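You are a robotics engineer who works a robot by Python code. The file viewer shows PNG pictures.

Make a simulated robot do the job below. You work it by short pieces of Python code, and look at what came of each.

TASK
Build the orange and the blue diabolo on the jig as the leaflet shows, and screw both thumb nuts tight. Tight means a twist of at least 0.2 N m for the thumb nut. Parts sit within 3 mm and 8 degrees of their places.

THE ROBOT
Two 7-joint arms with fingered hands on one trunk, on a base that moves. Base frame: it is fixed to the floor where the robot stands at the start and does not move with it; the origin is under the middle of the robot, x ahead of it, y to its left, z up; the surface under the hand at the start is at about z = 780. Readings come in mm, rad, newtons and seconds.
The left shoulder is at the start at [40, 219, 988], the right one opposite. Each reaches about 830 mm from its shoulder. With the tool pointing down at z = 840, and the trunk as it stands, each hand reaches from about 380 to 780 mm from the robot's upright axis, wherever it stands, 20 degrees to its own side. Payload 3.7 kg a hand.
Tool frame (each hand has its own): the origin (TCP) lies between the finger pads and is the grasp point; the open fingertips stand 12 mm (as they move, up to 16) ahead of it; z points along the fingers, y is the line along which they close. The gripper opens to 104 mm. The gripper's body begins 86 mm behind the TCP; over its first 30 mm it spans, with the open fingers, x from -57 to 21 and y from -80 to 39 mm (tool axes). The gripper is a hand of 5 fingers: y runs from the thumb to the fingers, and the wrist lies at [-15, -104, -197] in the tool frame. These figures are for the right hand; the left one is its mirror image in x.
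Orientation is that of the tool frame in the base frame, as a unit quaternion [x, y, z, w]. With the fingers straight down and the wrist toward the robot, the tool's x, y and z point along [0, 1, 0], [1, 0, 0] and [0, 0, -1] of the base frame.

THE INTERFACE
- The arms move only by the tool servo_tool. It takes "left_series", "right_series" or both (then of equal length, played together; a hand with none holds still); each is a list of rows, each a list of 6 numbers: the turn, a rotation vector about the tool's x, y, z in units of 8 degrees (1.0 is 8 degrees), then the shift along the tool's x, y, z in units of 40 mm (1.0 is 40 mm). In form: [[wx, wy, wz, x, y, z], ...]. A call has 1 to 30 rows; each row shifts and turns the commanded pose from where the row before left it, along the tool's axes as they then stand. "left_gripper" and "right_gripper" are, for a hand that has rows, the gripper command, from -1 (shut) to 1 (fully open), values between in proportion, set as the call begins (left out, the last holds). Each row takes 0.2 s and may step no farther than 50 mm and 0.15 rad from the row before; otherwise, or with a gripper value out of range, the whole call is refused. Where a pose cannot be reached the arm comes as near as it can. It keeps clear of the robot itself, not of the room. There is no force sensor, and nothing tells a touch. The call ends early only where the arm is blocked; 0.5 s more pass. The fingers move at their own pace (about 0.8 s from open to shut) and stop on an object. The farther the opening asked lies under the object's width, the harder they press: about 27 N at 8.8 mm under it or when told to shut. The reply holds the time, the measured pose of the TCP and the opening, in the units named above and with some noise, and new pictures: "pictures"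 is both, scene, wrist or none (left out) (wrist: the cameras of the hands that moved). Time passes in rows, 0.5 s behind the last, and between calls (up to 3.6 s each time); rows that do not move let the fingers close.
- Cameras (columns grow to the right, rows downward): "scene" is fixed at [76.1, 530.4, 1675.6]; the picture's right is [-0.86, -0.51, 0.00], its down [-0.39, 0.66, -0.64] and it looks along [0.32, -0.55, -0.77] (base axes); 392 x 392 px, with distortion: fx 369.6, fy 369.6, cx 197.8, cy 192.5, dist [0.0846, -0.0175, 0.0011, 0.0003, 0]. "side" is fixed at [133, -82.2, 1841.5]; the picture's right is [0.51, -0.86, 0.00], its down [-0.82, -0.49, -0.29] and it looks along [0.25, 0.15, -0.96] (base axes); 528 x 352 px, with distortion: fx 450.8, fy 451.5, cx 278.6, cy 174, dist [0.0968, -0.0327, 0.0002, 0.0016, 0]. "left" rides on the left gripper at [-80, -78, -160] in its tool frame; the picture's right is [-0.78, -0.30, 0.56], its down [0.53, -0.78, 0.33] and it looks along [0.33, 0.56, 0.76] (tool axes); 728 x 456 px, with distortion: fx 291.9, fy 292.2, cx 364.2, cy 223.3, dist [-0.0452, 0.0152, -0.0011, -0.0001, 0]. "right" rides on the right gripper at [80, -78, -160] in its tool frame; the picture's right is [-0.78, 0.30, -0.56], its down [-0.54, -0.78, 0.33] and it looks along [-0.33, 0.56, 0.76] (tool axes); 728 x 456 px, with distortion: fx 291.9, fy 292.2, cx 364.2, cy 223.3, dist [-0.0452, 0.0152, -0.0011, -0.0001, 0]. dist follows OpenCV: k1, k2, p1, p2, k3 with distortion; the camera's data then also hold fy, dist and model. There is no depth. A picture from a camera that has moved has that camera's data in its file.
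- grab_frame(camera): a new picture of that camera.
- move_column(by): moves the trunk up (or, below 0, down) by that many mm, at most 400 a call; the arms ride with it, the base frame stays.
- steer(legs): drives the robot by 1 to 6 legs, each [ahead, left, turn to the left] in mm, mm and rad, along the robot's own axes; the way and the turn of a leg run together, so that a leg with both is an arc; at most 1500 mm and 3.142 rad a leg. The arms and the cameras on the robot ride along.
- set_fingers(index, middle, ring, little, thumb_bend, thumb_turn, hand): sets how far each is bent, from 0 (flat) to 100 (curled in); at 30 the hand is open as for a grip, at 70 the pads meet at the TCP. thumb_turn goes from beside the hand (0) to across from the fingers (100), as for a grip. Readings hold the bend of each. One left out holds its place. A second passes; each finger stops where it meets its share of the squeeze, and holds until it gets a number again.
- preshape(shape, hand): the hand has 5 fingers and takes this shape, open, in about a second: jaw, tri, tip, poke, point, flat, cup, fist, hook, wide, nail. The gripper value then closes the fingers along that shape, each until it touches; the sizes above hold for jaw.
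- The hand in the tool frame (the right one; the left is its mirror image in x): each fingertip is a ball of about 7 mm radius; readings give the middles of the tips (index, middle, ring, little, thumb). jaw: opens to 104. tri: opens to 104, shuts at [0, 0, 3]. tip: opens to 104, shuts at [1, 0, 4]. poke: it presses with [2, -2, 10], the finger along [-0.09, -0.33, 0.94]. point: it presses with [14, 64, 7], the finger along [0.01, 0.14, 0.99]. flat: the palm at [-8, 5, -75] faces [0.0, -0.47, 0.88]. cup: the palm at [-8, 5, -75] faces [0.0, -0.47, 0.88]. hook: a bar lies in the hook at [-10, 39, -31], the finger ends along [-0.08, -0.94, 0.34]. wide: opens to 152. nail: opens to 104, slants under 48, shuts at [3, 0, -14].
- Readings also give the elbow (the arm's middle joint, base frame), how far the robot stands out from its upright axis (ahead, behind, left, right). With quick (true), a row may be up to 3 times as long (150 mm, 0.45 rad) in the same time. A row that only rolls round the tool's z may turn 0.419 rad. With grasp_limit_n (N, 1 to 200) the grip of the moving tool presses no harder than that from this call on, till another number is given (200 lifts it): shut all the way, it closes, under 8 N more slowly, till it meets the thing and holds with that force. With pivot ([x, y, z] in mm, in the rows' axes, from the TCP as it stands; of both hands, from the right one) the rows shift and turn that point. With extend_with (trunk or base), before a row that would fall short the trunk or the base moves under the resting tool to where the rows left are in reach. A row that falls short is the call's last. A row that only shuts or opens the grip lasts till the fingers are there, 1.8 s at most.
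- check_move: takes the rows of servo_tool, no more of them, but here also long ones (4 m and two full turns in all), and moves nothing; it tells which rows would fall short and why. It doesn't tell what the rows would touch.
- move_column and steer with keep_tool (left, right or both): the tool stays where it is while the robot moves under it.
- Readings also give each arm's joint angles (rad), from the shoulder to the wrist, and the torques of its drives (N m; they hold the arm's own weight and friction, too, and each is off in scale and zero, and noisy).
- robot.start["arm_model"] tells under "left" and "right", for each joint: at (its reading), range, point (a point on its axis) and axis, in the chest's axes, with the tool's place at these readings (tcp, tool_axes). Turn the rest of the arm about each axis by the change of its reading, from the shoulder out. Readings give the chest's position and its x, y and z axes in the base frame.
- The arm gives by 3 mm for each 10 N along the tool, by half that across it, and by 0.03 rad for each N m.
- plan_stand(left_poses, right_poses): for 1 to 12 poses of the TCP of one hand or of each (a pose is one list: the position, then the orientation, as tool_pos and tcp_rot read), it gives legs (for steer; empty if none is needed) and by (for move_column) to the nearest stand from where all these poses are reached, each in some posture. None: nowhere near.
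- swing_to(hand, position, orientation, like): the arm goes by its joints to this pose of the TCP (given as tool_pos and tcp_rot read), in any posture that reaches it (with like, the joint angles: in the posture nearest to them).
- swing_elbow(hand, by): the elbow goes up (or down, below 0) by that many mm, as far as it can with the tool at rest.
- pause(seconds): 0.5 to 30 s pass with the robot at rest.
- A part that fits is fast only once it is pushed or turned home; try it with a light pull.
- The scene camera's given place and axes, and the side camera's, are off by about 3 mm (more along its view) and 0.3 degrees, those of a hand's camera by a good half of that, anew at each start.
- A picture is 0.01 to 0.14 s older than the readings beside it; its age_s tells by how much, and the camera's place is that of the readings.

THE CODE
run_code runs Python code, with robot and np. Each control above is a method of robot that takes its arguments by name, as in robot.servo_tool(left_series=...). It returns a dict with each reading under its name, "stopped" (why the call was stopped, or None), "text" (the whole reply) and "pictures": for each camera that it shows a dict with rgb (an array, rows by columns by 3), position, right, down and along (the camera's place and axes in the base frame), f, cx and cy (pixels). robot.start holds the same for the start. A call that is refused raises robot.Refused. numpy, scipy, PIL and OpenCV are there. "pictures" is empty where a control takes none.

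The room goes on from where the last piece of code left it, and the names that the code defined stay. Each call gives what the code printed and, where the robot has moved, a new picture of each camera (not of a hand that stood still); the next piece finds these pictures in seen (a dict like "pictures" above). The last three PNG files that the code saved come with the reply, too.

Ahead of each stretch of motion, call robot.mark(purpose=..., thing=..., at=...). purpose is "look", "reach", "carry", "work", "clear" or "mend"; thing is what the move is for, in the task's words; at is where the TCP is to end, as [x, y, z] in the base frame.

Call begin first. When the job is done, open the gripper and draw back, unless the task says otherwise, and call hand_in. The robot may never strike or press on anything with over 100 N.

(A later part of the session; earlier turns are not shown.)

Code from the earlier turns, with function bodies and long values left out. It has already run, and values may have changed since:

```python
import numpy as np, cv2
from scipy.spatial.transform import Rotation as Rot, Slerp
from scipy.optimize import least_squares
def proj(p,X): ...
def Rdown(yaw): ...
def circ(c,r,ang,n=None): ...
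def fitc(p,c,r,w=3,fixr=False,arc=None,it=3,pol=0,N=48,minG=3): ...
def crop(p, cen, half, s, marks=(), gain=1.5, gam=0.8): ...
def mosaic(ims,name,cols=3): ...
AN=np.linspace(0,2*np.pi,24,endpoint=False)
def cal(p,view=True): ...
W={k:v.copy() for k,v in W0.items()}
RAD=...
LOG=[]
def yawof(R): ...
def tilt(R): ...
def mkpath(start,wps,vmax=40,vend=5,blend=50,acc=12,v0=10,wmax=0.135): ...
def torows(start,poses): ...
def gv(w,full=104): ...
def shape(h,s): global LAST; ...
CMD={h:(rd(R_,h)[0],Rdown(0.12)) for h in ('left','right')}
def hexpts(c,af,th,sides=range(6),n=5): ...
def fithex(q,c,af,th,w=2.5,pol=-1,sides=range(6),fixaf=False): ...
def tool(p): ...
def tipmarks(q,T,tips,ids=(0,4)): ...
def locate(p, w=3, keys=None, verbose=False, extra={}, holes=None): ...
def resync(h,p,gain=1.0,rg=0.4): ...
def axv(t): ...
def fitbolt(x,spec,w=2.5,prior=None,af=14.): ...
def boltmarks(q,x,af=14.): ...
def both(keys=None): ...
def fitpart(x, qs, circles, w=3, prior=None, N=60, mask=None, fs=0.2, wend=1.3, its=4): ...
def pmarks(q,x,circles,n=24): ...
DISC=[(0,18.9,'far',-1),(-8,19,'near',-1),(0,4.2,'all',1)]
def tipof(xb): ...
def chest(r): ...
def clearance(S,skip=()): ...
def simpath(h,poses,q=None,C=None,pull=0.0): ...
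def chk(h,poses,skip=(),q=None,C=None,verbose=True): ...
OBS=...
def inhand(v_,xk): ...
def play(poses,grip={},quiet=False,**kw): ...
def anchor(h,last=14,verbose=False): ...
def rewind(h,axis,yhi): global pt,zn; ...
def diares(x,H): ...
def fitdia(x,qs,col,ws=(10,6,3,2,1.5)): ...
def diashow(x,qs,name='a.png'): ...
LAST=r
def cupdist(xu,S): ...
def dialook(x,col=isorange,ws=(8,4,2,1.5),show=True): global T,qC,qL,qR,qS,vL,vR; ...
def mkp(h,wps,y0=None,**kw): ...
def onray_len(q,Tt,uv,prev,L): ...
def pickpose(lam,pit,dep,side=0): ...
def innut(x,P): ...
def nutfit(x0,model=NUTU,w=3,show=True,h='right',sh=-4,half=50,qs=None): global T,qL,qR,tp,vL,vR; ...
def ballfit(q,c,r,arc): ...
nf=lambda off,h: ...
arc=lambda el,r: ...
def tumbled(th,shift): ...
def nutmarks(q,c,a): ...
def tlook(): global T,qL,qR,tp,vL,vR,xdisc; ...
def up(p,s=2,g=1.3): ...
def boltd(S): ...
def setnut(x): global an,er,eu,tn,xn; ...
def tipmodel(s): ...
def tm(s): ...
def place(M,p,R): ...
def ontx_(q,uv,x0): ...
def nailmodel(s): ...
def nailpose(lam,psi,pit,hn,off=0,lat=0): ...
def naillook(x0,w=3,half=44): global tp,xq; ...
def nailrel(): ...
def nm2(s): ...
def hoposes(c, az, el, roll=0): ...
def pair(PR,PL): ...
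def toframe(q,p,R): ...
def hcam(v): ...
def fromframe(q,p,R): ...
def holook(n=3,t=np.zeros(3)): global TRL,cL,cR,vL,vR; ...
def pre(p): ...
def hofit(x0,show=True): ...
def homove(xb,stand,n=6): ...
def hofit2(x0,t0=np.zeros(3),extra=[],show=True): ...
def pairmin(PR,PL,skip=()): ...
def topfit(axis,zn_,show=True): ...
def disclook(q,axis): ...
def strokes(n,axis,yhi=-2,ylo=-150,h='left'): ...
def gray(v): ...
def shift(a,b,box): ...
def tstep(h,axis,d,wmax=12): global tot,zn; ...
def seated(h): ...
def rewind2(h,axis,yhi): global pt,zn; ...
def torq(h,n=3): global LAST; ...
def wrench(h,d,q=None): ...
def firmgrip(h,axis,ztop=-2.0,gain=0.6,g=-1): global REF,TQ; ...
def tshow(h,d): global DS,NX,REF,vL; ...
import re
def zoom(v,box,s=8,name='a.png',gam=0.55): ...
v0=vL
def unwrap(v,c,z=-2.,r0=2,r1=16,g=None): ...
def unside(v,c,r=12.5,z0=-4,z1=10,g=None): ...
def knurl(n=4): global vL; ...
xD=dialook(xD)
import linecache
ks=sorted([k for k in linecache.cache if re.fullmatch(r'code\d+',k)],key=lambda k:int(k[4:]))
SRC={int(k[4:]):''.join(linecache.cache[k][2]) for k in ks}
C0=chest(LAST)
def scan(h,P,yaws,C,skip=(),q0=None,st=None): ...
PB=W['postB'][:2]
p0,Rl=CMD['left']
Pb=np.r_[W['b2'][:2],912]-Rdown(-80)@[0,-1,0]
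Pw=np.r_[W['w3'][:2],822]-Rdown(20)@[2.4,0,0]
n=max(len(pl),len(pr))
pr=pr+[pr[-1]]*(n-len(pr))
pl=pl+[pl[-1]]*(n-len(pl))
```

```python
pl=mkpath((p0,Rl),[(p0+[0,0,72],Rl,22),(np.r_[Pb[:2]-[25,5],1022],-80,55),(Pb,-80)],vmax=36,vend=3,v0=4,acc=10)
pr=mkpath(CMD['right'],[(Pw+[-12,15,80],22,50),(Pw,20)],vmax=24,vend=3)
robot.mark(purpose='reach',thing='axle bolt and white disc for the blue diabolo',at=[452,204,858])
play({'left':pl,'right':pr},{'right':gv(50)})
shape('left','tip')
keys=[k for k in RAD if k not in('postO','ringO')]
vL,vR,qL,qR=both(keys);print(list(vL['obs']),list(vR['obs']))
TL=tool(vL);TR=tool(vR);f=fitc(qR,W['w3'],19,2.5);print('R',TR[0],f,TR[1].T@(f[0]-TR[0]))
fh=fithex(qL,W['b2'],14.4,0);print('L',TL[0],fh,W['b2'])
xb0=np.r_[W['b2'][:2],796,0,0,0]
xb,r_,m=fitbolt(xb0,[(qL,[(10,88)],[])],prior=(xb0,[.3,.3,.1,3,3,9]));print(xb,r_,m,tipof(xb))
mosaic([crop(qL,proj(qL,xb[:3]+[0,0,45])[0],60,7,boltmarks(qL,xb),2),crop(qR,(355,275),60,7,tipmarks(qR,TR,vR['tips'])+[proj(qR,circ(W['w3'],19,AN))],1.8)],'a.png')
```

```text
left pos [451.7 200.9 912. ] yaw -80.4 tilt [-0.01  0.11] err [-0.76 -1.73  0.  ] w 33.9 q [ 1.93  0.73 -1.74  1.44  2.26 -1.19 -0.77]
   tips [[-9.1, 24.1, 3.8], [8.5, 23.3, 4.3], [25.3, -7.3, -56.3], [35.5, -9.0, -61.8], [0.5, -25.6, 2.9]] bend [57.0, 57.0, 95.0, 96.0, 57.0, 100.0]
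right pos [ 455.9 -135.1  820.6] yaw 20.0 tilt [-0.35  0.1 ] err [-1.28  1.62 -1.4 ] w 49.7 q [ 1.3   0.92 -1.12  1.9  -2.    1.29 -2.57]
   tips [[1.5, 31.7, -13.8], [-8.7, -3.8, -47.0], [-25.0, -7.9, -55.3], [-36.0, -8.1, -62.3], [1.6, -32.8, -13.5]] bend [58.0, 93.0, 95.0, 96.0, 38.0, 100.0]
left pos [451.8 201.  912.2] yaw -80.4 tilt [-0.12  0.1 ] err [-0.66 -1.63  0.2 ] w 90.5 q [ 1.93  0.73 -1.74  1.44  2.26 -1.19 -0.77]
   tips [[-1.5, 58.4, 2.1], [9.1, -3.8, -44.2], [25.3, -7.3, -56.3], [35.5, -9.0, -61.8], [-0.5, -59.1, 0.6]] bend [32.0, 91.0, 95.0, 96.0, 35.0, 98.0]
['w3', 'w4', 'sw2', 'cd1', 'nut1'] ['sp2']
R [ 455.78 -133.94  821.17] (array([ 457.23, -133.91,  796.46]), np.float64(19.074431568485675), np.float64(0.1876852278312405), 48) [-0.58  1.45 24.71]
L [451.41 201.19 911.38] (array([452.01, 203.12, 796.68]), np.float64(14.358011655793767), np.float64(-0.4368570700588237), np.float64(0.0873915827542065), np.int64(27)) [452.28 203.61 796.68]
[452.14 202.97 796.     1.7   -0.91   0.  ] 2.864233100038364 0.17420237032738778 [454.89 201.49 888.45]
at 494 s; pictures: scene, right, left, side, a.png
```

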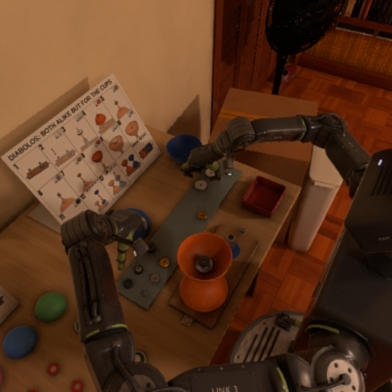

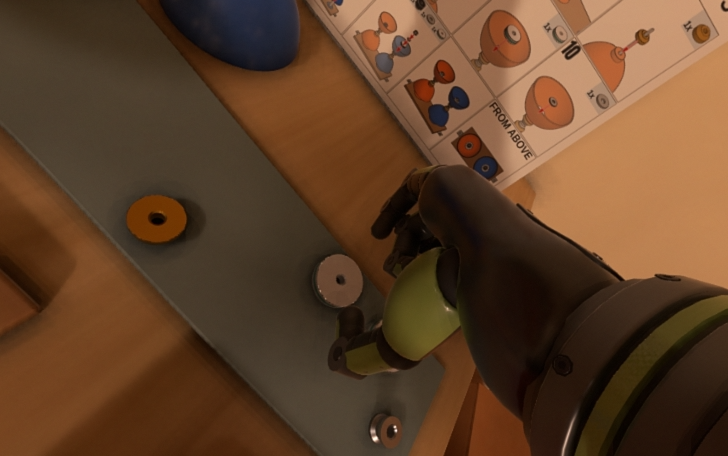

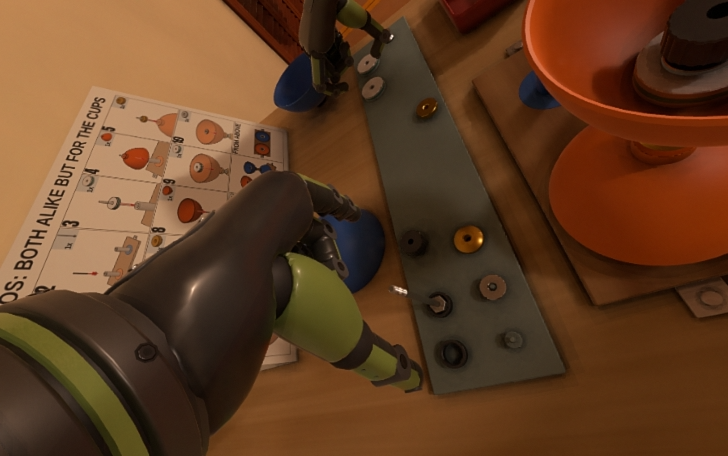

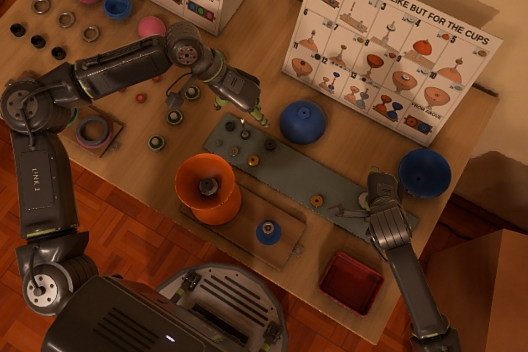

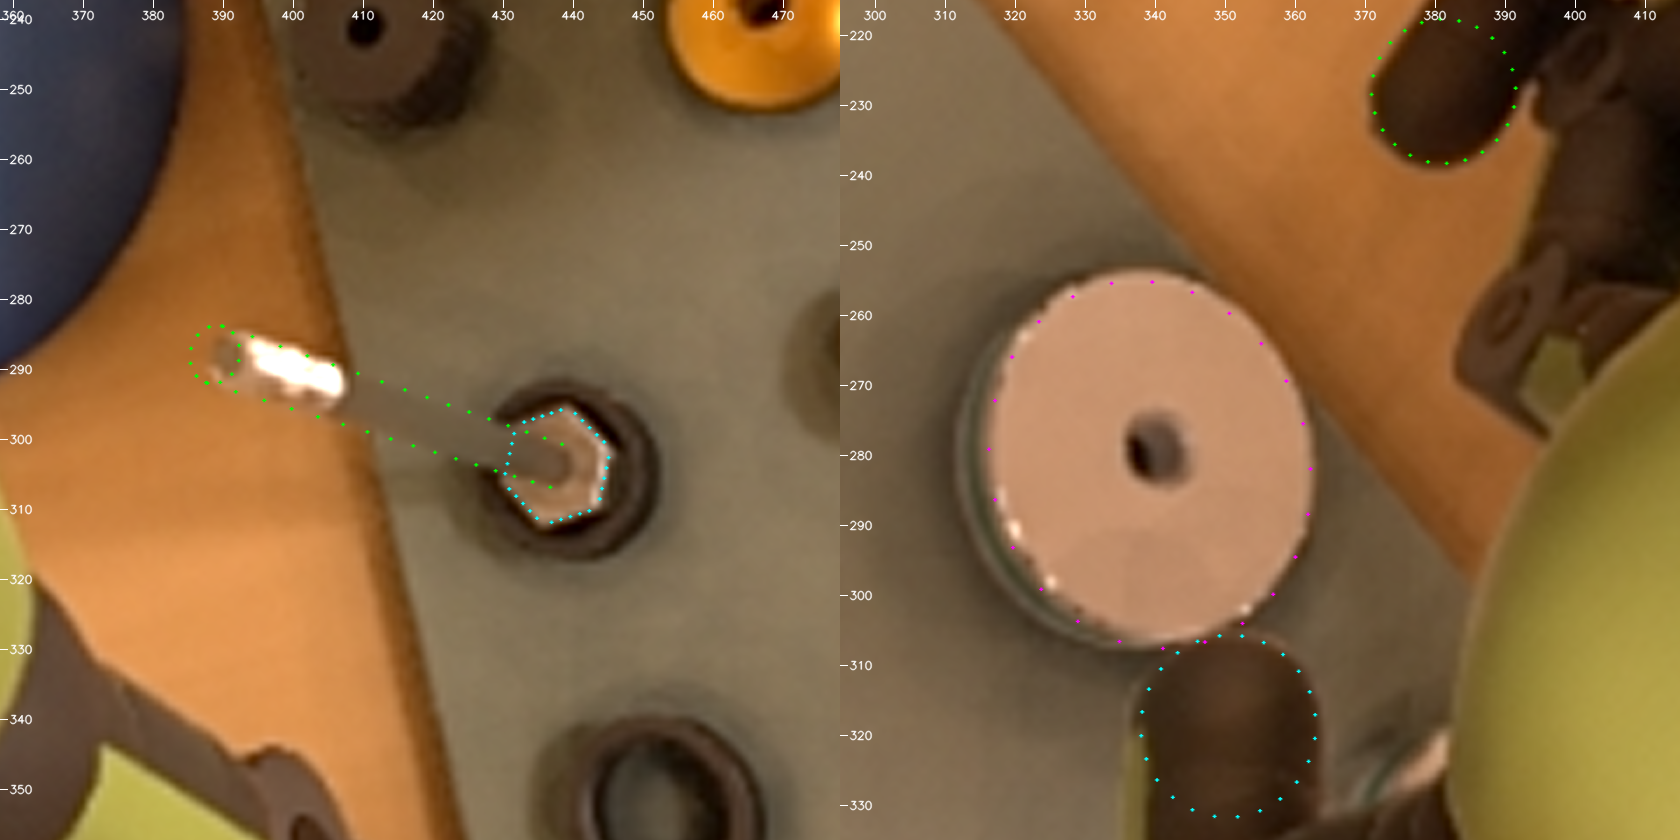

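```python
locate(v0,keys=keys);q0=cal(v0)
print('socket B',fithex(q0,W['postB'],14.8,0,pol=1),W['postB'])
xb0=np.r_[W['b2'][:2],796.5,0,0,0]
for vv in (vL,):
    xb,r_,m=fitbolt(xb0,[(qL,[(10,88)],range(6))],prior=(xb0,[1,1,.1,.2,.2,9]),af=14.3);print(xb,r_,m)
print('tip px',proj(qL,xb[:3]+[0,0,90]),proj(qL,xb[:3]+[0,0,92.5]))
mosaic([crop(qL,(640,110),90,5,[],2.0,.7),crop(q0,proj(q0,W['postB'])[0],20,22.5,[proj(q0,hexpts(W['postB'],14.8,0)[0])],2)],'a.png')
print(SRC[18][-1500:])
```

```text
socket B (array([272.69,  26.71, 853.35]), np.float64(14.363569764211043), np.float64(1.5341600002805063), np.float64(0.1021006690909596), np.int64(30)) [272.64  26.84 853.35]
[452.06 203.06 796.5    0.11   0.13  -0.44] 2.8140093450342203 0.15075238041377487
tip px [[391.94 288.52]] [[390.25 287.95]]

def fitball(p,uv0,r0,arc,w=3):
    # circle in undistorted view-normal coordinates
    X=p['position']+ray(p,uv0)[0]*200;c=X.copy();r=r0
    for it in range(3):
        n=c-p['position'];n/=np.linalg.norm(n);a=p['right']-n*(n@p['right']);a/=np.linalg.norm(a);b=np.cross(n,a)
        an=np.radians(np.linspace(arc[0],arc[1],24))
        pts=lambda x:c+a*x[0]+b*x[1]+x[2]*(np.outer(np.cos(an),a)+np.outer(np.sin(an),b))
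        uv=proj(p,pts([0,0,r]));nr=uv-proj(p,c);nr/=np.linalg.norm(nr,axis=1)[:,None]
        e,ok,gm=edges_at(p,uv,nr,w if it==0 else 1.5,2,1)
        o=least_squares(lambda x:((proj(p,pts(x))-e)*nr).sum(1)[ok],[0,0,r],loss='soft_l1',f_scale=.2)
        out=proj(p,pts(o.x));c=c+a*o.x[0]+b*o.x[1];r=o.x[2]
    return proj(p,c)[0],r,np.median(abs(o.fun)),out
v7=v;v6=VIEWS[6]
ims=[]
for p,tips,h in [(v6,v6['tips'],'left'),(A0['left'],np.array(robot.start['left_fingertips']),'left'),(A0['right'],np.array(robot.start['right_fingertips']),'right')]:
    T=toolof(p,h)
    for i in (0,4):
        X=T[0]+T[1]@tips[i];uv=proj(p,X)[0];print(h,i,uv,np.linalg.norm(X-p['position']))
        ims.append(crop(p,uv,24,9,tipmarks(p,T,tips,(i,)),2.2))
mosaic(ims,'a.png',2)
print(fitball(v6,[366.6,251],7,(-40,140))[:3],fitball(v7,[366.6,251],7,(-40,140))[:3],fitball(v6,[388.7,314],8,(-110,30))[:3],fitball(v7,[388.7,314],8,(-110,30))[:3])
at 494 s; pictures: a.png
```

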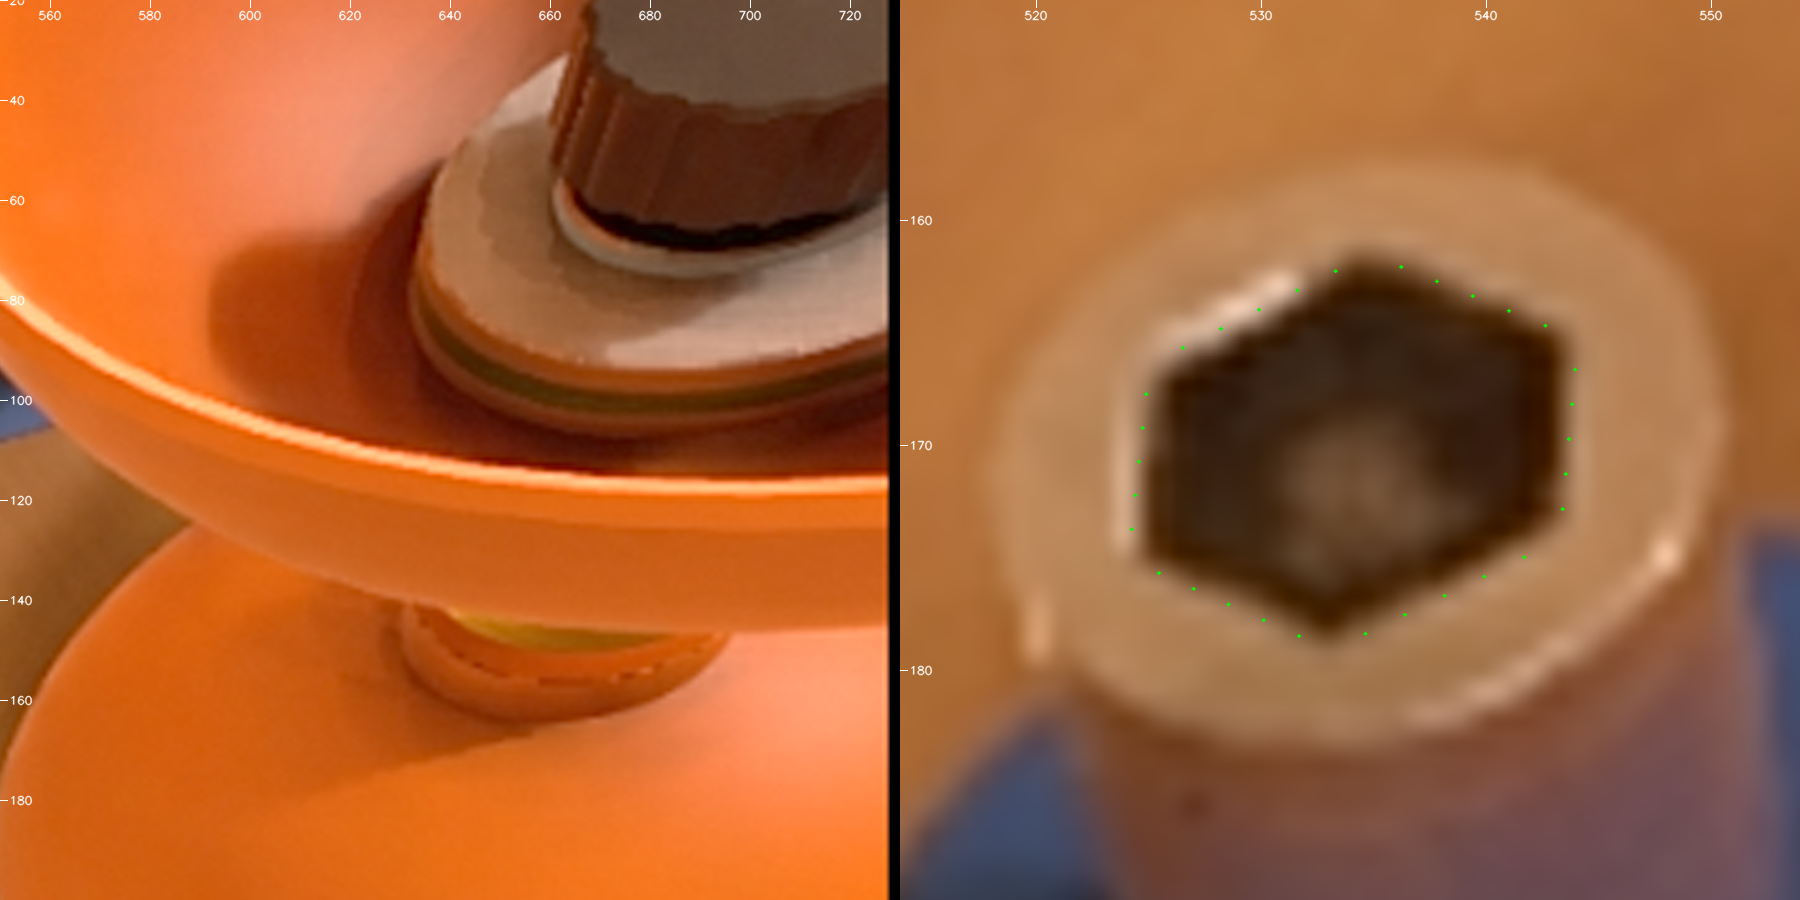

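```python
def downpath(h,v_,c,ztcp,intool,gain=0.8,vmax=14):
    resync(h,v_,gain,0.3);R=Rdown(yawof(CMD[h][1]))
    P=np.r_[c[:2],ztcp]-R@np.r_[intool,0]
    return mkpath(CMD[h],[(P+[0,0,min(15,0.5*(CMD[h][0][2]-ztcp))],R,8),(P,R)],vmax=vmax,vend=2.5)
cb2=xb[:3].copy();cw3=f[0].copy()
pl=downpath('left',vL,cb2,858,[-0.7,-2.0]);pr=downpath('right',vR,cw3,782,[2.0,0.3])
print(len(pl),len(pr))
play({'left':pl,'right':pr},{'left':gv(32),'right':gv(49)})
keysR=[k for k in keys if k!='w3']
vL,vR,qL,qR=both(keys);print(list(vL['obs']),list(vR['obs']))
TL=tool(vL);TR=tool(vR);f=fitc(qR,W['w3'],19,2.5,fixr=True);ctR=TR[1].T@(f[0]-TR[0]);print('R',TR[0],f,ctR)
fh=fithex(qL,W['b2'],14.4,0);ctL=TL[1].T@(fh[0]-TL[0]);print('L',TL[0],tilt(TL[1]),fh,ctL)
mosaic([crop(qL,(390,285),55,7.6,tipmarks(qL,TL,vL['tips'])+boltmarks(qL,np.r_[fh[0],0,0,0]),2),crop(qR,(365,275),55,7.6,tipmarks(qR,TR,vR['tips'])+[proj(qR,circ(f[0],19,AN))],1.8)],'a.png')
```

```text
5 4
left pos [455.6 201.  860.1] yaw -80.4 tilt [-0.12  0.1 ] err [ 2.51 -0.21  2.1 ] w 31.1 q [ 1.84  0.74 -1.77  1.47  2.21 -1.09 -0.81]
   tips [[-0.9, 17.6, 3.0], [9.0, -4.4, -48.6], [25.3, -7.3, -56.3], [36.1, -8.4, -61.3], [-0.2, -21.2, 2.1]] bend [62.0, 93.0, 95.0, 96.0, 58.0, 100.0]
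right pos [ 456.5 -138.6  782.3] yaw 20.0 tilt [-0.32 -0.06] err [-1.13 -2.71  0.3 ] w 49.1 q [ 1.22  0.93 -1.15  1.89 -2.07  1.21 -2.57]
   tips [[1.5, 31.7, -13.8], [-8.7, -3.8, -47.0], [-25.0, -7.9, -55.3], [-36.0, -8.1, -62.3], [0.0, -33.0, -13.6]] bend [59.0, 93.0, 95.0, 96.0, 38.0, 100.0]
['cf2', 'ringB', 'cd1', 'nut1'] []
R [ 457.09 -136.96  783.16] (array([ 456.98, -133.8 ,  796.46]), 19, np.float64(0.2167688063547334), 44) [  3.05   0.9  -13.3 ]
L [454.95 201.83 859.9 ] [-0.09  0.11] (array([451.9 , 203.65, 796.68]), np.float64(14.434912962338371), np.float64(-0.16620944210943953), np.float64(0.0896685640898382), np.int64(26)) [-2.63 -2.17 63.23]
at 497 s; pictures: scene, right, left, side, a.png
```

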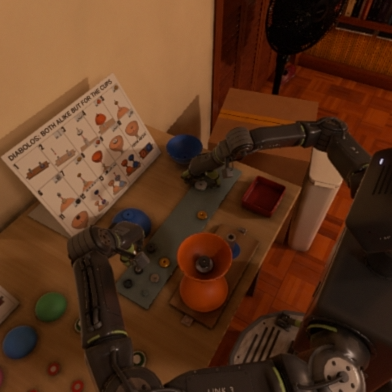

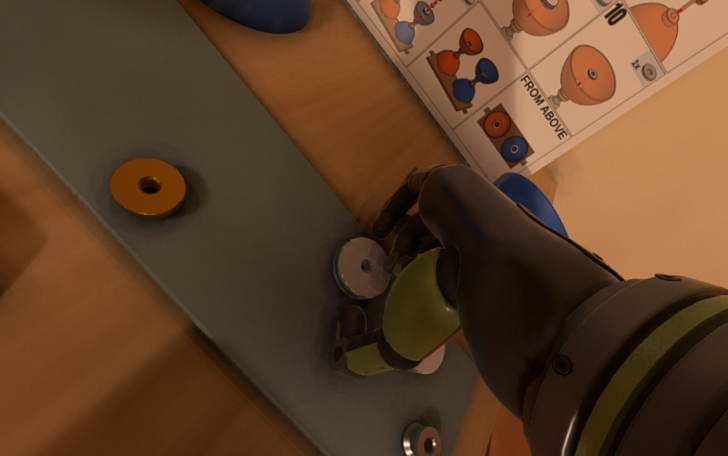

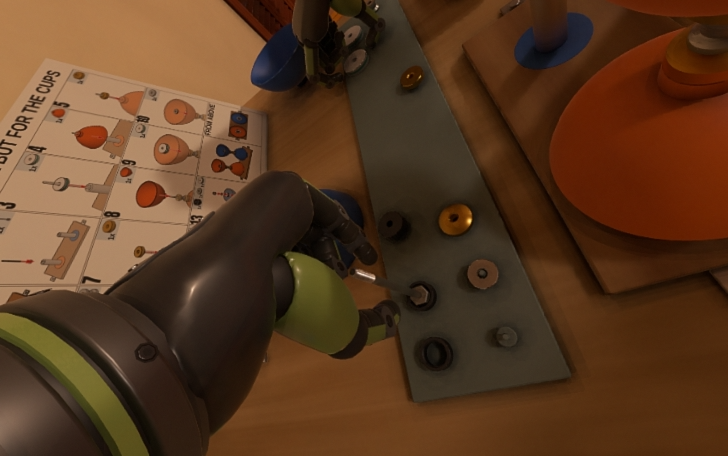

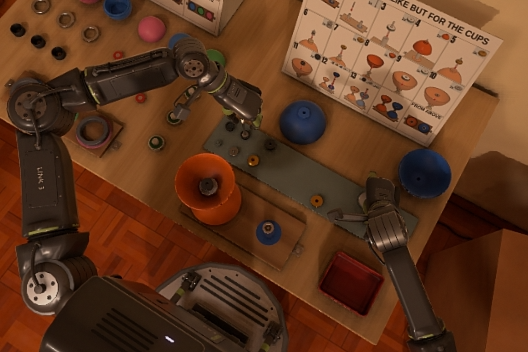

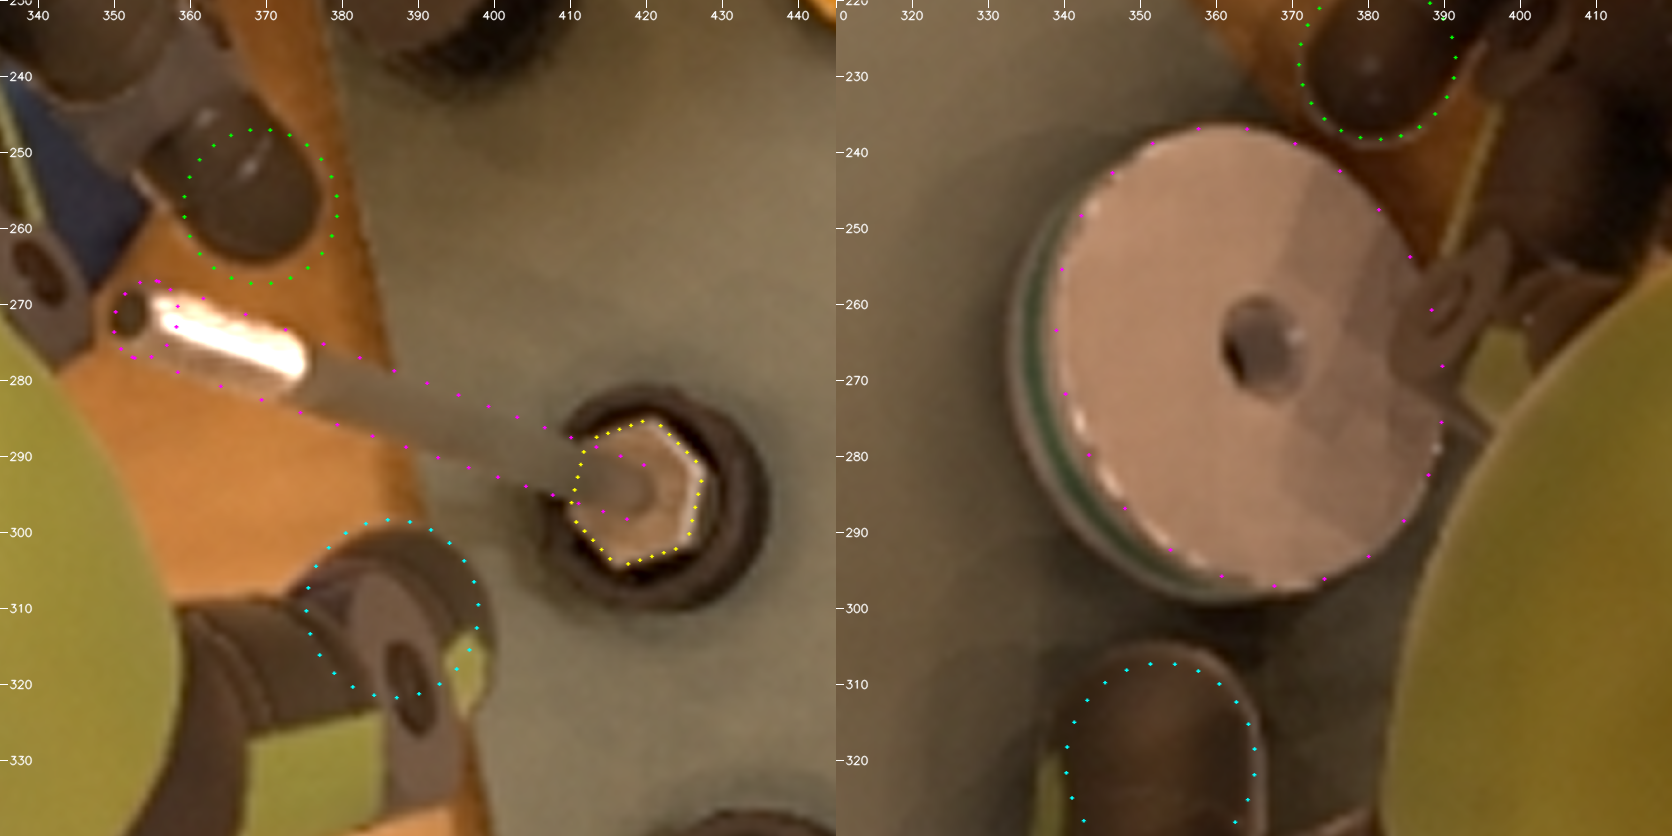

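```python
pL,RL=CMD['left'];pR,RR=CMD['right']
pL1=pL+RL@np.array([-1.3,-0.2,1.0]);pR1=pR+RR@np.array([0.6,0.5,1.8])
play({'left':[(pL1,RL)]*8,'right':[(pR1,RR)]*8},{'left':-1,'right':-1},grasp_limit_n=6.5)
vL,vR,qL,qR=both(keys);TL=tool(vL);TR=tool(vR)
f=fitc(qR,W['w3'],19,2.5,fixr=True);ctR=TR[1].T@(f[0]-TR[0]);print('R',TR[0],f,ctR)
fh=fithex(qL,W['b2'],14.4,0);ctL=TL[1].T@(fh[0]-TL[0]);print('L',TL[0],tilt(TL[1]),fh,ctL)
mosaic([crop(qL,(390,285),55,7.6,tipmarks(qL,TL,vL['tips'])+boltmarks(qL,np.r_[fh[0],0,0,0]),2),crop(qR,(365,275),55,7.6,tipmarks(qR,TR,vR['tips'])+[proj(qR,circ(f[0],19,AN))],1.8)],'a.png')
```

```text
left pos [453.5 202.1 858.4] yaw -80.2 tilt [-0.23 -0.02] err [1.72 0.92 1.4 ] w 0.0 q [ 1.84  0.75 -1.77  1.48  2.21 -1.09 -0.8 ]
   tips [[-2.5, 6.9, 3.5], [8.9, -3.3, -55.8], [24.0, -7.0, -62.0], [36.4, -7.6, -66.5], [0.9, -8.7, 3.2]] bend [68.0, 98.0, 100.0, 100.0, 70.0, 100.0]
right pos [ 458.4 -135.1  779.7] yaw 20.0 tilt [-0.09  0.07] err [ 0.5   0.05 -0.5 ] w 39.8 q [ 1.21  0.93 -1.15  1.89 -2.08  1.2  -2.56]
   tips [[0.7, 29.1, -13.8], [-9.5, -2.7, -56.4], [-25.0, -6.2, -63.0], [-35.9, -6.6, -68.9], [2.1, -21.9, -16.1]] bend [62.0, 99.0, 100.0, 100.0, 49.0, 100.0]
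R [ 458.73 -135.73  780.72] (array([ 457.02, -133.2 ,  796.46]), 19, np.float64(0.6883950985015727), 28) [  3.    -0.78 -15.73]
L [453.3  201.35 858.21] [-0.08  0.11] (array([451.61, 203.86, 796.68]), np.float64(14.332098514986269), np.float64(-3.0832781807625222), np.float64(0.14252543469847176), np.int64(26)) [-1.19 -2.63 61.53]
at 499 s; pictures: scene, right, left, side, a.png
```

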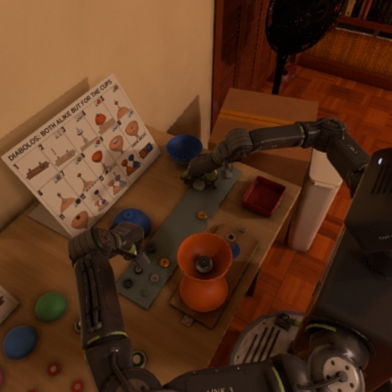

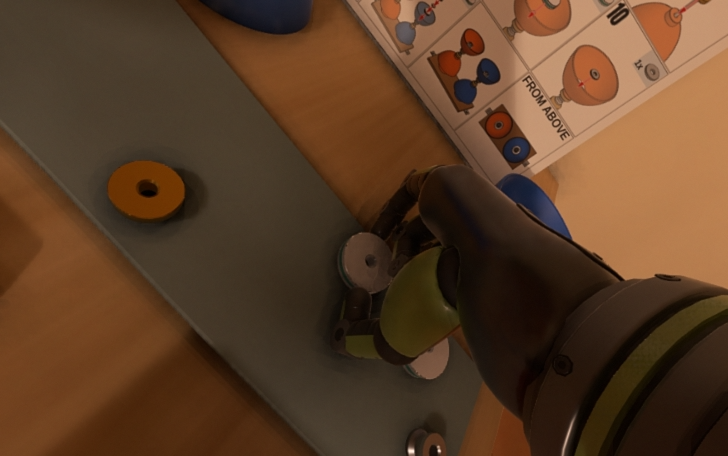

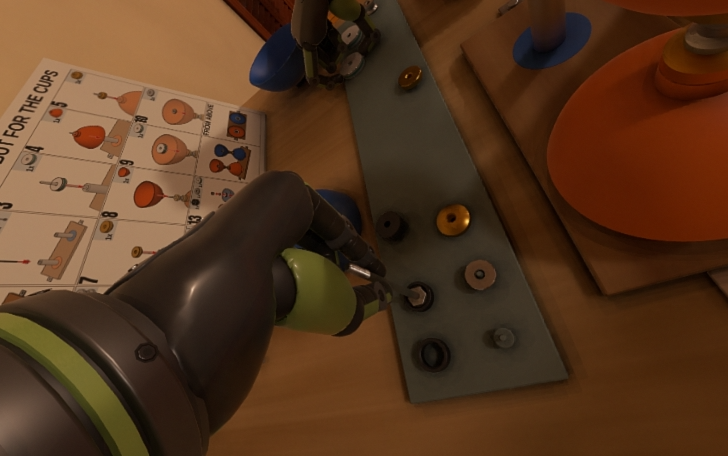

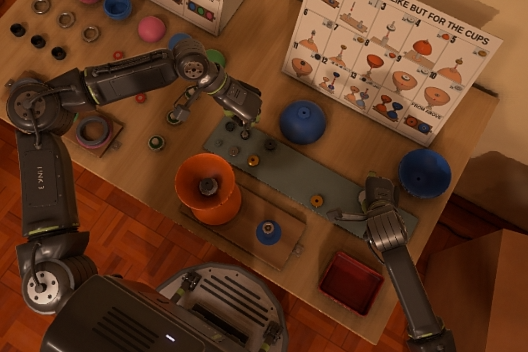

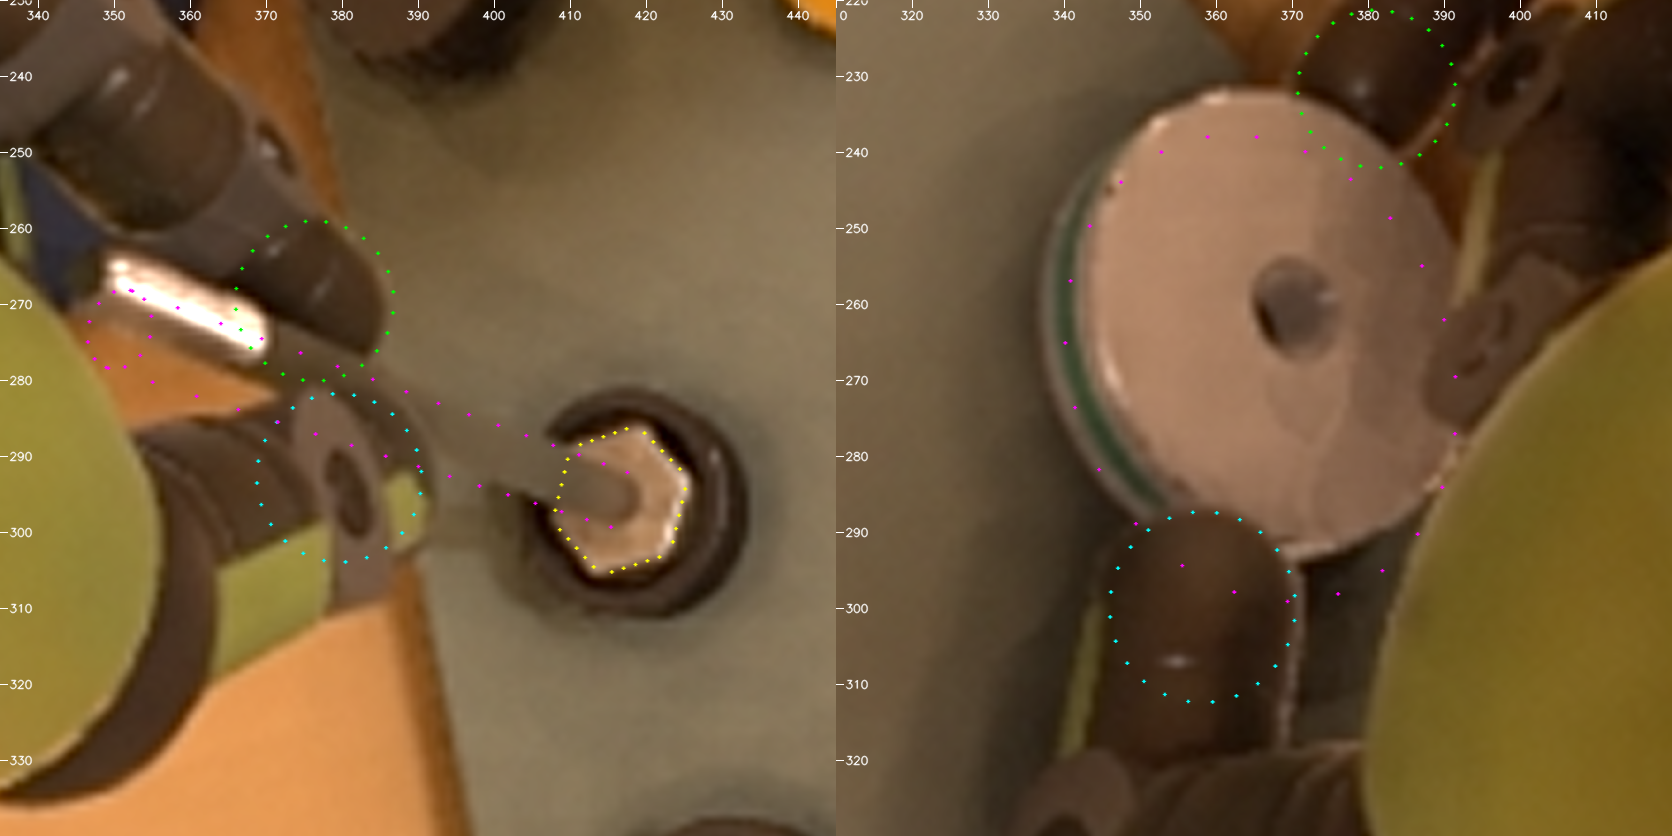

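```python
print([(round(l['time_s']),l['left_width'],l['left_fingertips'][0],l['left_fingertips'][4]) for l in LOG[:14] if l['left_width']<10][:4])
robot.mark(purpose='carry',thing='axle bolt into the blue post',at=[273,27,914])
pL1=CMD['left'][0]+RL@np.array([0,-1.0,0])
play({'left':[(pL1+[0,0,z],RL) for z in (3,9,17,26,34)],'right':[(pR1+[0,0,z],RR) for z in (4,11,19,27,33)]})
del RAD['w3'];keys=[k for k in RAD if k not in('postO','ringO')];del OBS['b2']
vL,vR,qL,qR=both(keys);TL=tool(vL);TR=tool(vR)
mosaic([crop(qL,(390,285),55,7.6,tipmarks(qL,TL,vL['tips']),2),crop(qR,(365,275),55,7.6,tipmarks(qR,TR,vR['tips']),1.8)],'a.png')
```

```text
[(8, 0.0, [-2.1, 3.3, 4.8], [0.0, -12.2, 4.0]), (12, 0.0, [-2.3, 4.1, 3.9], [0.0, -11.5, 3.2]), (13, 0.0, [-2.3, 4.1, 3.9], [0.0, -11.5, 3.2]), (16, 0.0, [-2.3, 4.1, 3.9], [0.0, -11.5, 3.2])]
left pos [453.1 201.  891.4] yaw -80.2 tilt [-0.23 -0.02] err [ 1.49 -1.17  0.4 ] w 0.4 q [ 1.88  0.74 -1.74  1.46  2.22 -1.16 -0.77]
   tips [[-2.5, 6.9, 3.5], [9.4, -2.1, -58.8], [25.8, -4.5, -65.6], [37.0, -5.6, -70.5], [0.9, -8.7, 3.2]] bend [69.0, 100.0, 100.0, 100.0, 69.0, 100.0]
right pos [ 458.5 -137.3  813.2] yaw 20.0 tilt [0.01 0.41] err [ 0.6  -2.15  0.  ] w 36.8 q [ 1.27  0.92 -1.12  1.89 -2.02  1.26 -2.57]
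   tips [[2.1, 27.2, -14.3], [-8.7, -4.8, -53.8], [-25.1, -6.7, -61.7], [-36.0, -7.5, -67.0], [2.3, -23.0, -14.6]] bend [65.0, 97.0, 99.0, 100.0, 49.0, 100.0]
at 501 s; pictures: scene, right, left, side, a.png
```

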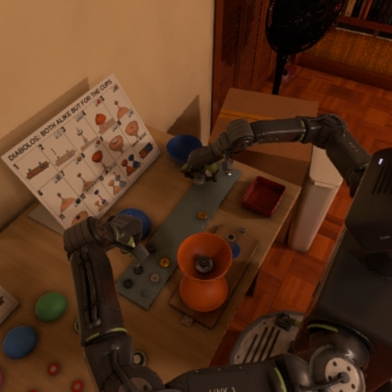

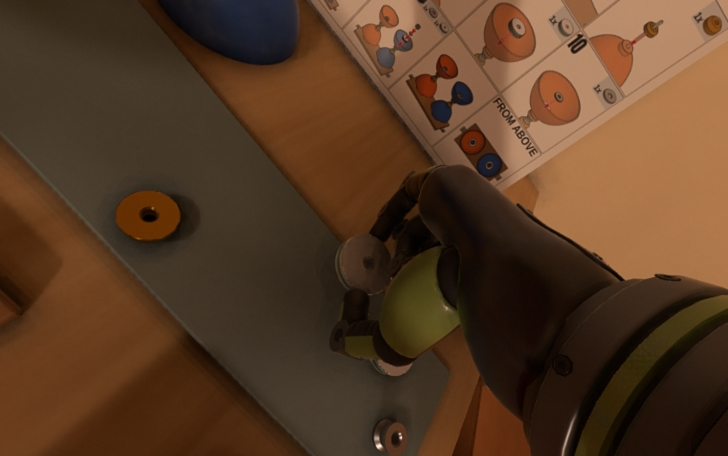

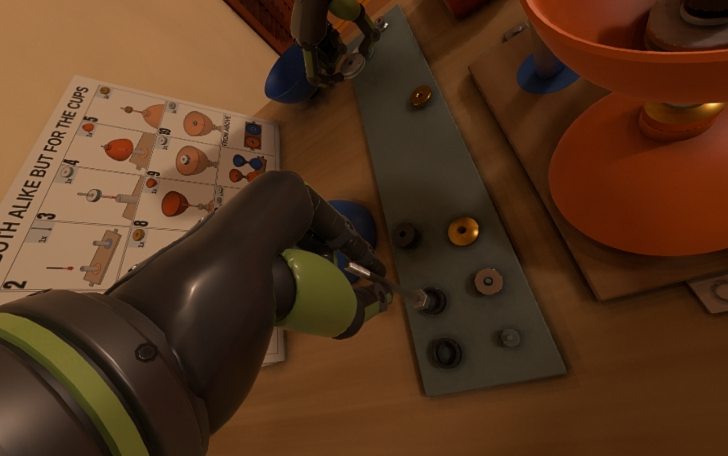

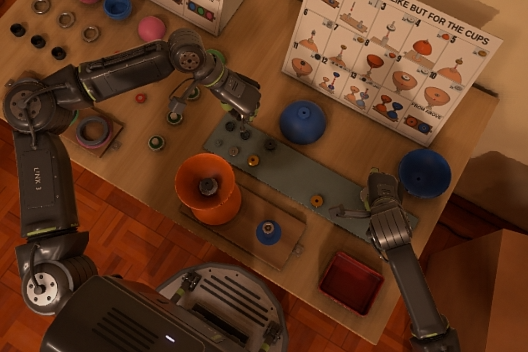

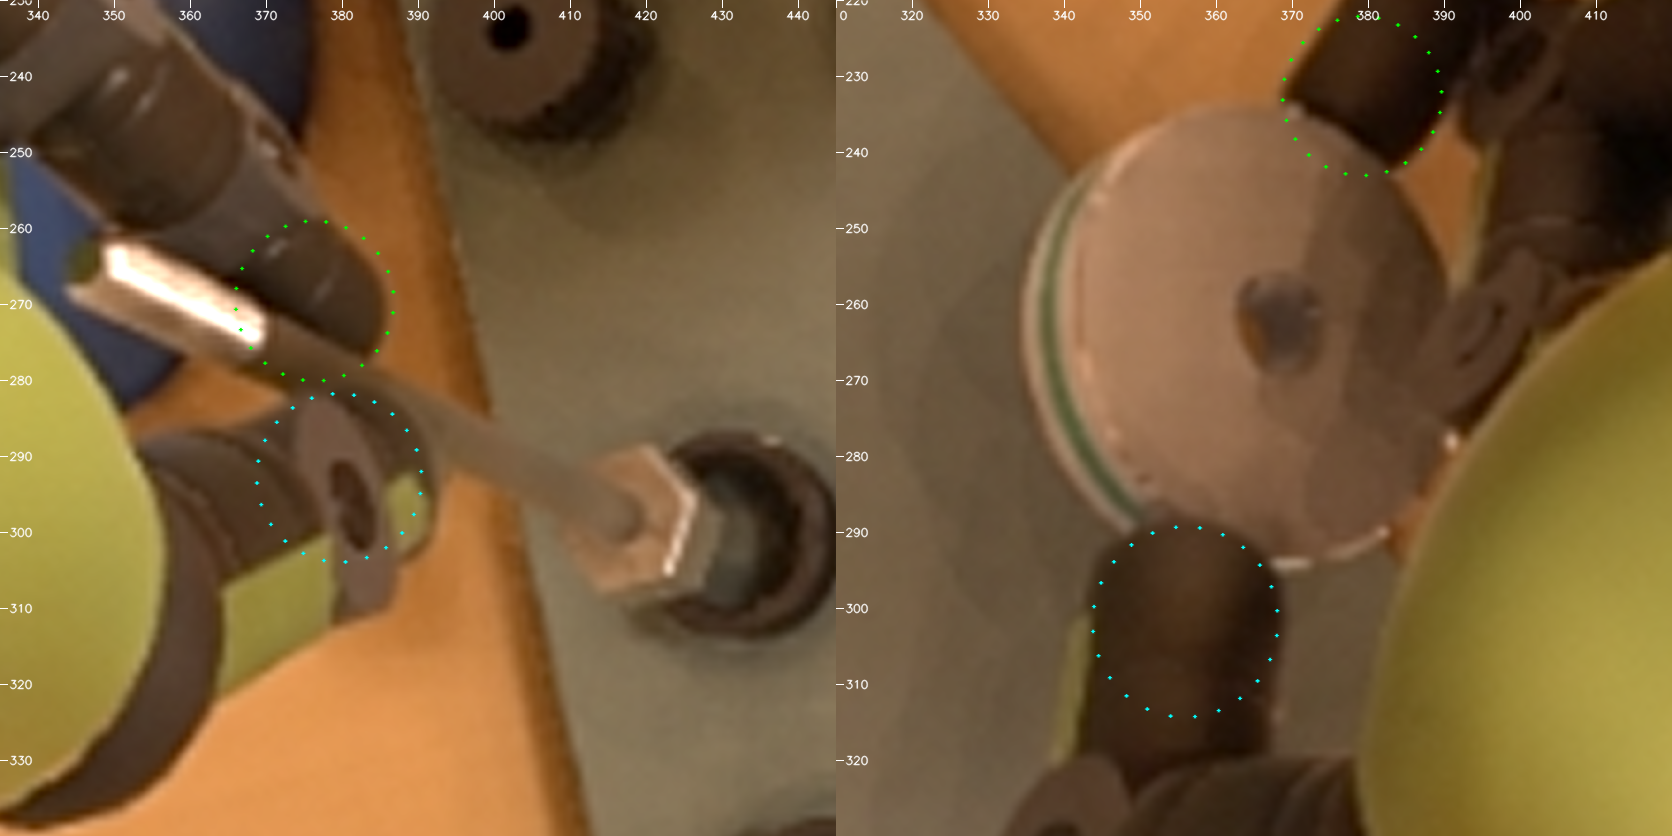

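```python
hq=hcam(vL)
# bolt in the left hand (work in base frame)
hd=TL[0]+TL[1]@np.array([-1.2,-4.5,61.5]);gp=TL[0]+TL[1]@np.array([-0.8,-0.9,3.3]);a=(gp-hd)/np.linalg.norm(gp-hd)
x0=np.r_[hd,np.degrees(np.arctan(a[:2]/a[2])),-3]
xb,r_,m=fitbolt(x0,[(qL,[(10,36),(66,88)],range(6))],prior=(x0,[3,3,.1,3,3,9]),af=14.3);HB=inhand(vL,xb);print(xb,r_,m,HB,'at grip',HB[0]+58.2*HB[1])
c=TR[0]+TR[1]@np.array([2,2,-15.7]);x0=np.r_[c,0,0]
xk,info=fitpart(x0,[qR],DISC,w=3.5,prior=(x0,[3,3,1,8,8]));HD=inhand(vR,xk);print(xk,info,HD)
mosaic([crop(qL,(390,285),55,7.6,boltmarks(qL,xb),2),crop(qR,(365,265),45,9.3,pmarks(qR,xk,DISC),1.8)],'a.png')
def camat(h,p,R):
    q=dict(hcam(vR if h=='right' else vL));q['position']=p+R@q['position']
    for k in('right','down','along'): q[k]=R@q[k]
    return q
for P,y in (((350,-125,940),42),((345,-115,935),45),((340,-110,930),48),((356,-130,950),40)):
    q=camat('right',np.array(P,float),Rdown(y));print(P,y,q['position'].round(),proj(q,[W['postB'],np.r_[PB,947],np.r_[PB,975],W['cf2']]).round().tolist(),scan('right',np.array(P,float),(y,),C0))
```

```text
[450.77 207.14 829.42  -2.28  -2.07  -3.7 ] 2.71405404334131 0.1822812769281119 (array([-0.9 , -4.66, 61.5 ]), array([-0.05,  0.03, -1.  ])) at grip [-3.69 -3.11  3.39]
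[ 459.83 -130.65  830.68   -0.95    1.07] [(0, 0, 18.9, 21, 0.03, 0.31), (0, -8, 19, 25, -0.01, 0.09), (0, 0, 4.2, 21, -0.25, 0.25)] (array([  4.35,   1.58, -17.6 ]), array([ 0.03, -0.01, -1.  ]))
(350, -125, 940) 42 [ 238. -120. 1099.] [[154.0, 147.0], [154.0, 57.0], [154.0, 11.0], [291.0, 211.0]] 42: mg0.17 tabl102
(345, -115, 935) 45 [ 233. -116. 1094.] [[174.0, 150.0], [184.0, 62.0], [189.0, 19.0], [303.0, 218.0]] 45: mg0.15 tabl99
(340, -110, 930) 48 [ 228. -116. 1089.] [[192.0, 148.0], [209.0, 61.0], [218.0, 19.0], [314.0, 222.0]] 48: mg0.11 tabl96
(356, -130, 950) 40 [ 245. -121. 1109.] [[136.0, 153.0], [128.0, 65.0], [125.0, 21.0], [279.0, 211.0]] 40: mg0.19 tabl106
at 501 s; pictures: a.png
```

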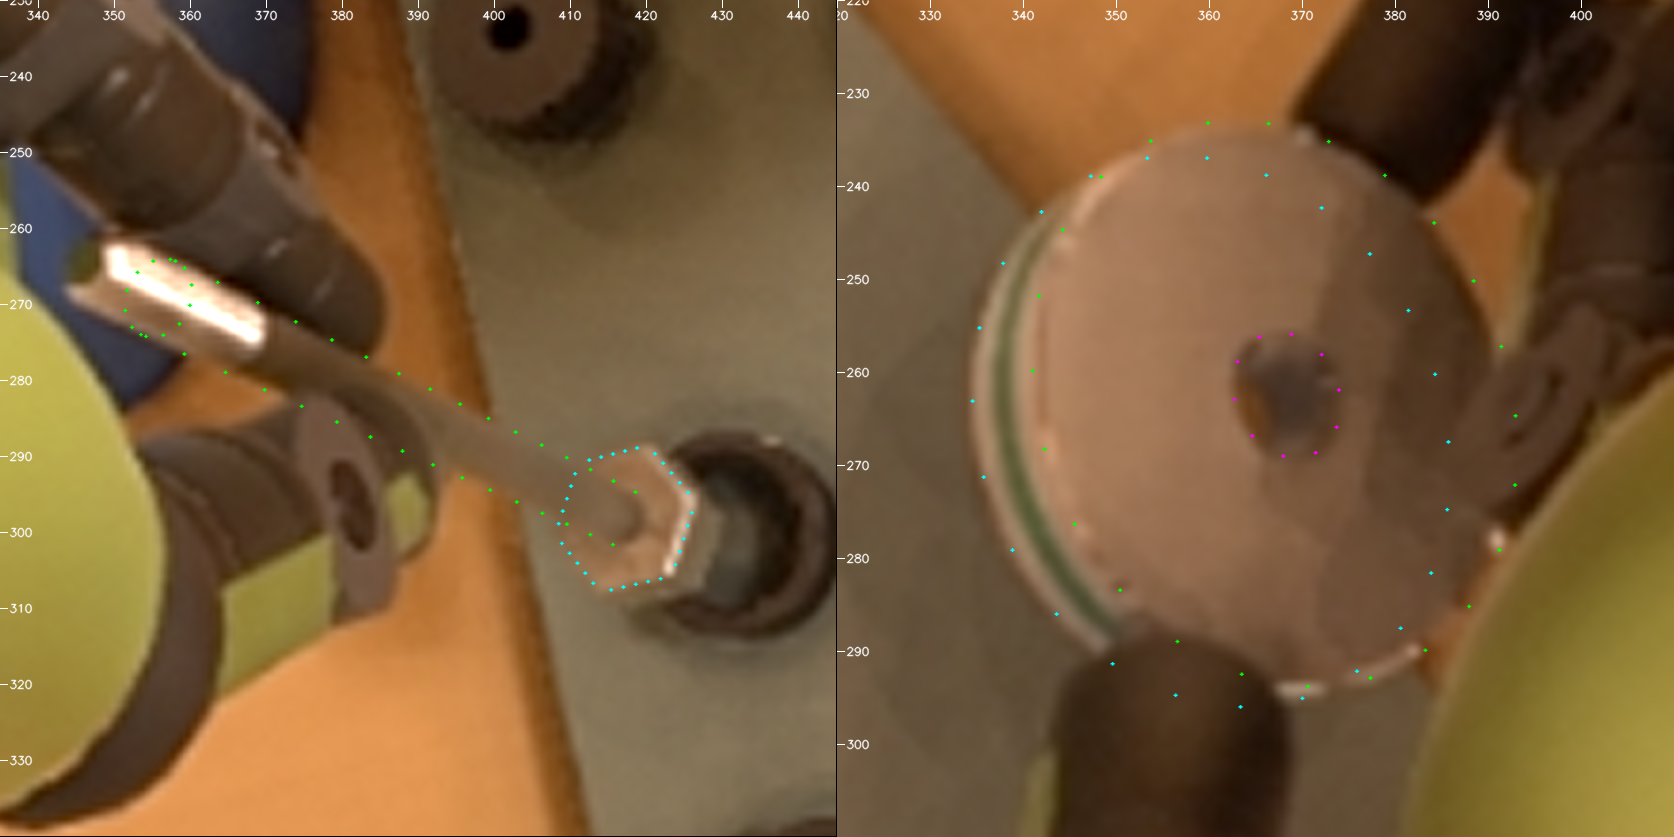

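```python
o=least_squares(lambda t:proj(qL,xb[:3]+92.5*axv(t))[0]-[346.8,265.3],[0,0]);print(o.x,o.fun)
xb[3:5]=o.x;HB=inhand(vL,xb);print(HB,'at grip',HB[0]+58.2*HB[1])
CMD['left']=anchor('left');CMD['right']=anchor('right')
R1=Rdown(-15.5);R1=Rot.align_vectors([[0,0,1.]],[R1@HB[1]])[0].as_matrix()@R1
p1=np.r_[PB,W['postB'][2]+6+9]-R1@HB[0];p0,R0_=CMD['left']
pl=mkpath(CMD['left'],[(np.r_[p0[:2]+[-5,-35],985],-74,55),([385,45,985],-38,70),(np.r_[p1[:2],972],R1,25),(p1,R1)],vmax=32,vend=2.5)
pr=mkpath(CMD['right'],[(CMD['right'][0]+[-8,0,85],24,45),([345,-115,935],45)],vmax=22)
n=max(len(pl),len(pr));pr=pr+[pr[-1]]*(n-len(pr));pl=pl+[pl[-1]]*(n-len(pl))
print(p1,[round(np.linalg.norm(p[0][:2]-OBS['O'][0])) for p in pl])
d,st=pairmin(pr,pl);chk('left',pl);print(robot.check_move(left_series=torows(CMD['left'],pl),right_series=torows(CMD['right'],pr))['text'][:200])
```

```text
[ 0.3  -4.01] [-0. -0.]
(array([-0.9 , -4.66, 61.5 ]), array([-0.01,  0.07, -1.  ])) at grip [-1.43 -0.72  3.44]
[273.5   28.12 930.01] [182, 179, 176, 169, 161, 158, 157, 156, 152, 146, 141, 142, 142, 142, 142]
rows 15 arms 56 R 33 blUp L 36 O margins 0.15 0.29 ik 0.0 steps [0.07 0.13]
left rows 15 ikerr 0.0 margin 0.29 {'O': (36, 14, 41), 'arm': (73,), 'B': (103, 14, 43), 'blueDome': (133, 0, 41)}
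every row is in reach
left fingertips at the last pose, as now bent (base frame): [[279.0, 25.0, 926.0], [269.0, 40.0, 988.0], [271.0, 56.0, 995.0], [272.0, 68.0, 999.0], [264.0, 31.0, 926.0]]
right f
at 501 s; pictures: scene, side
```

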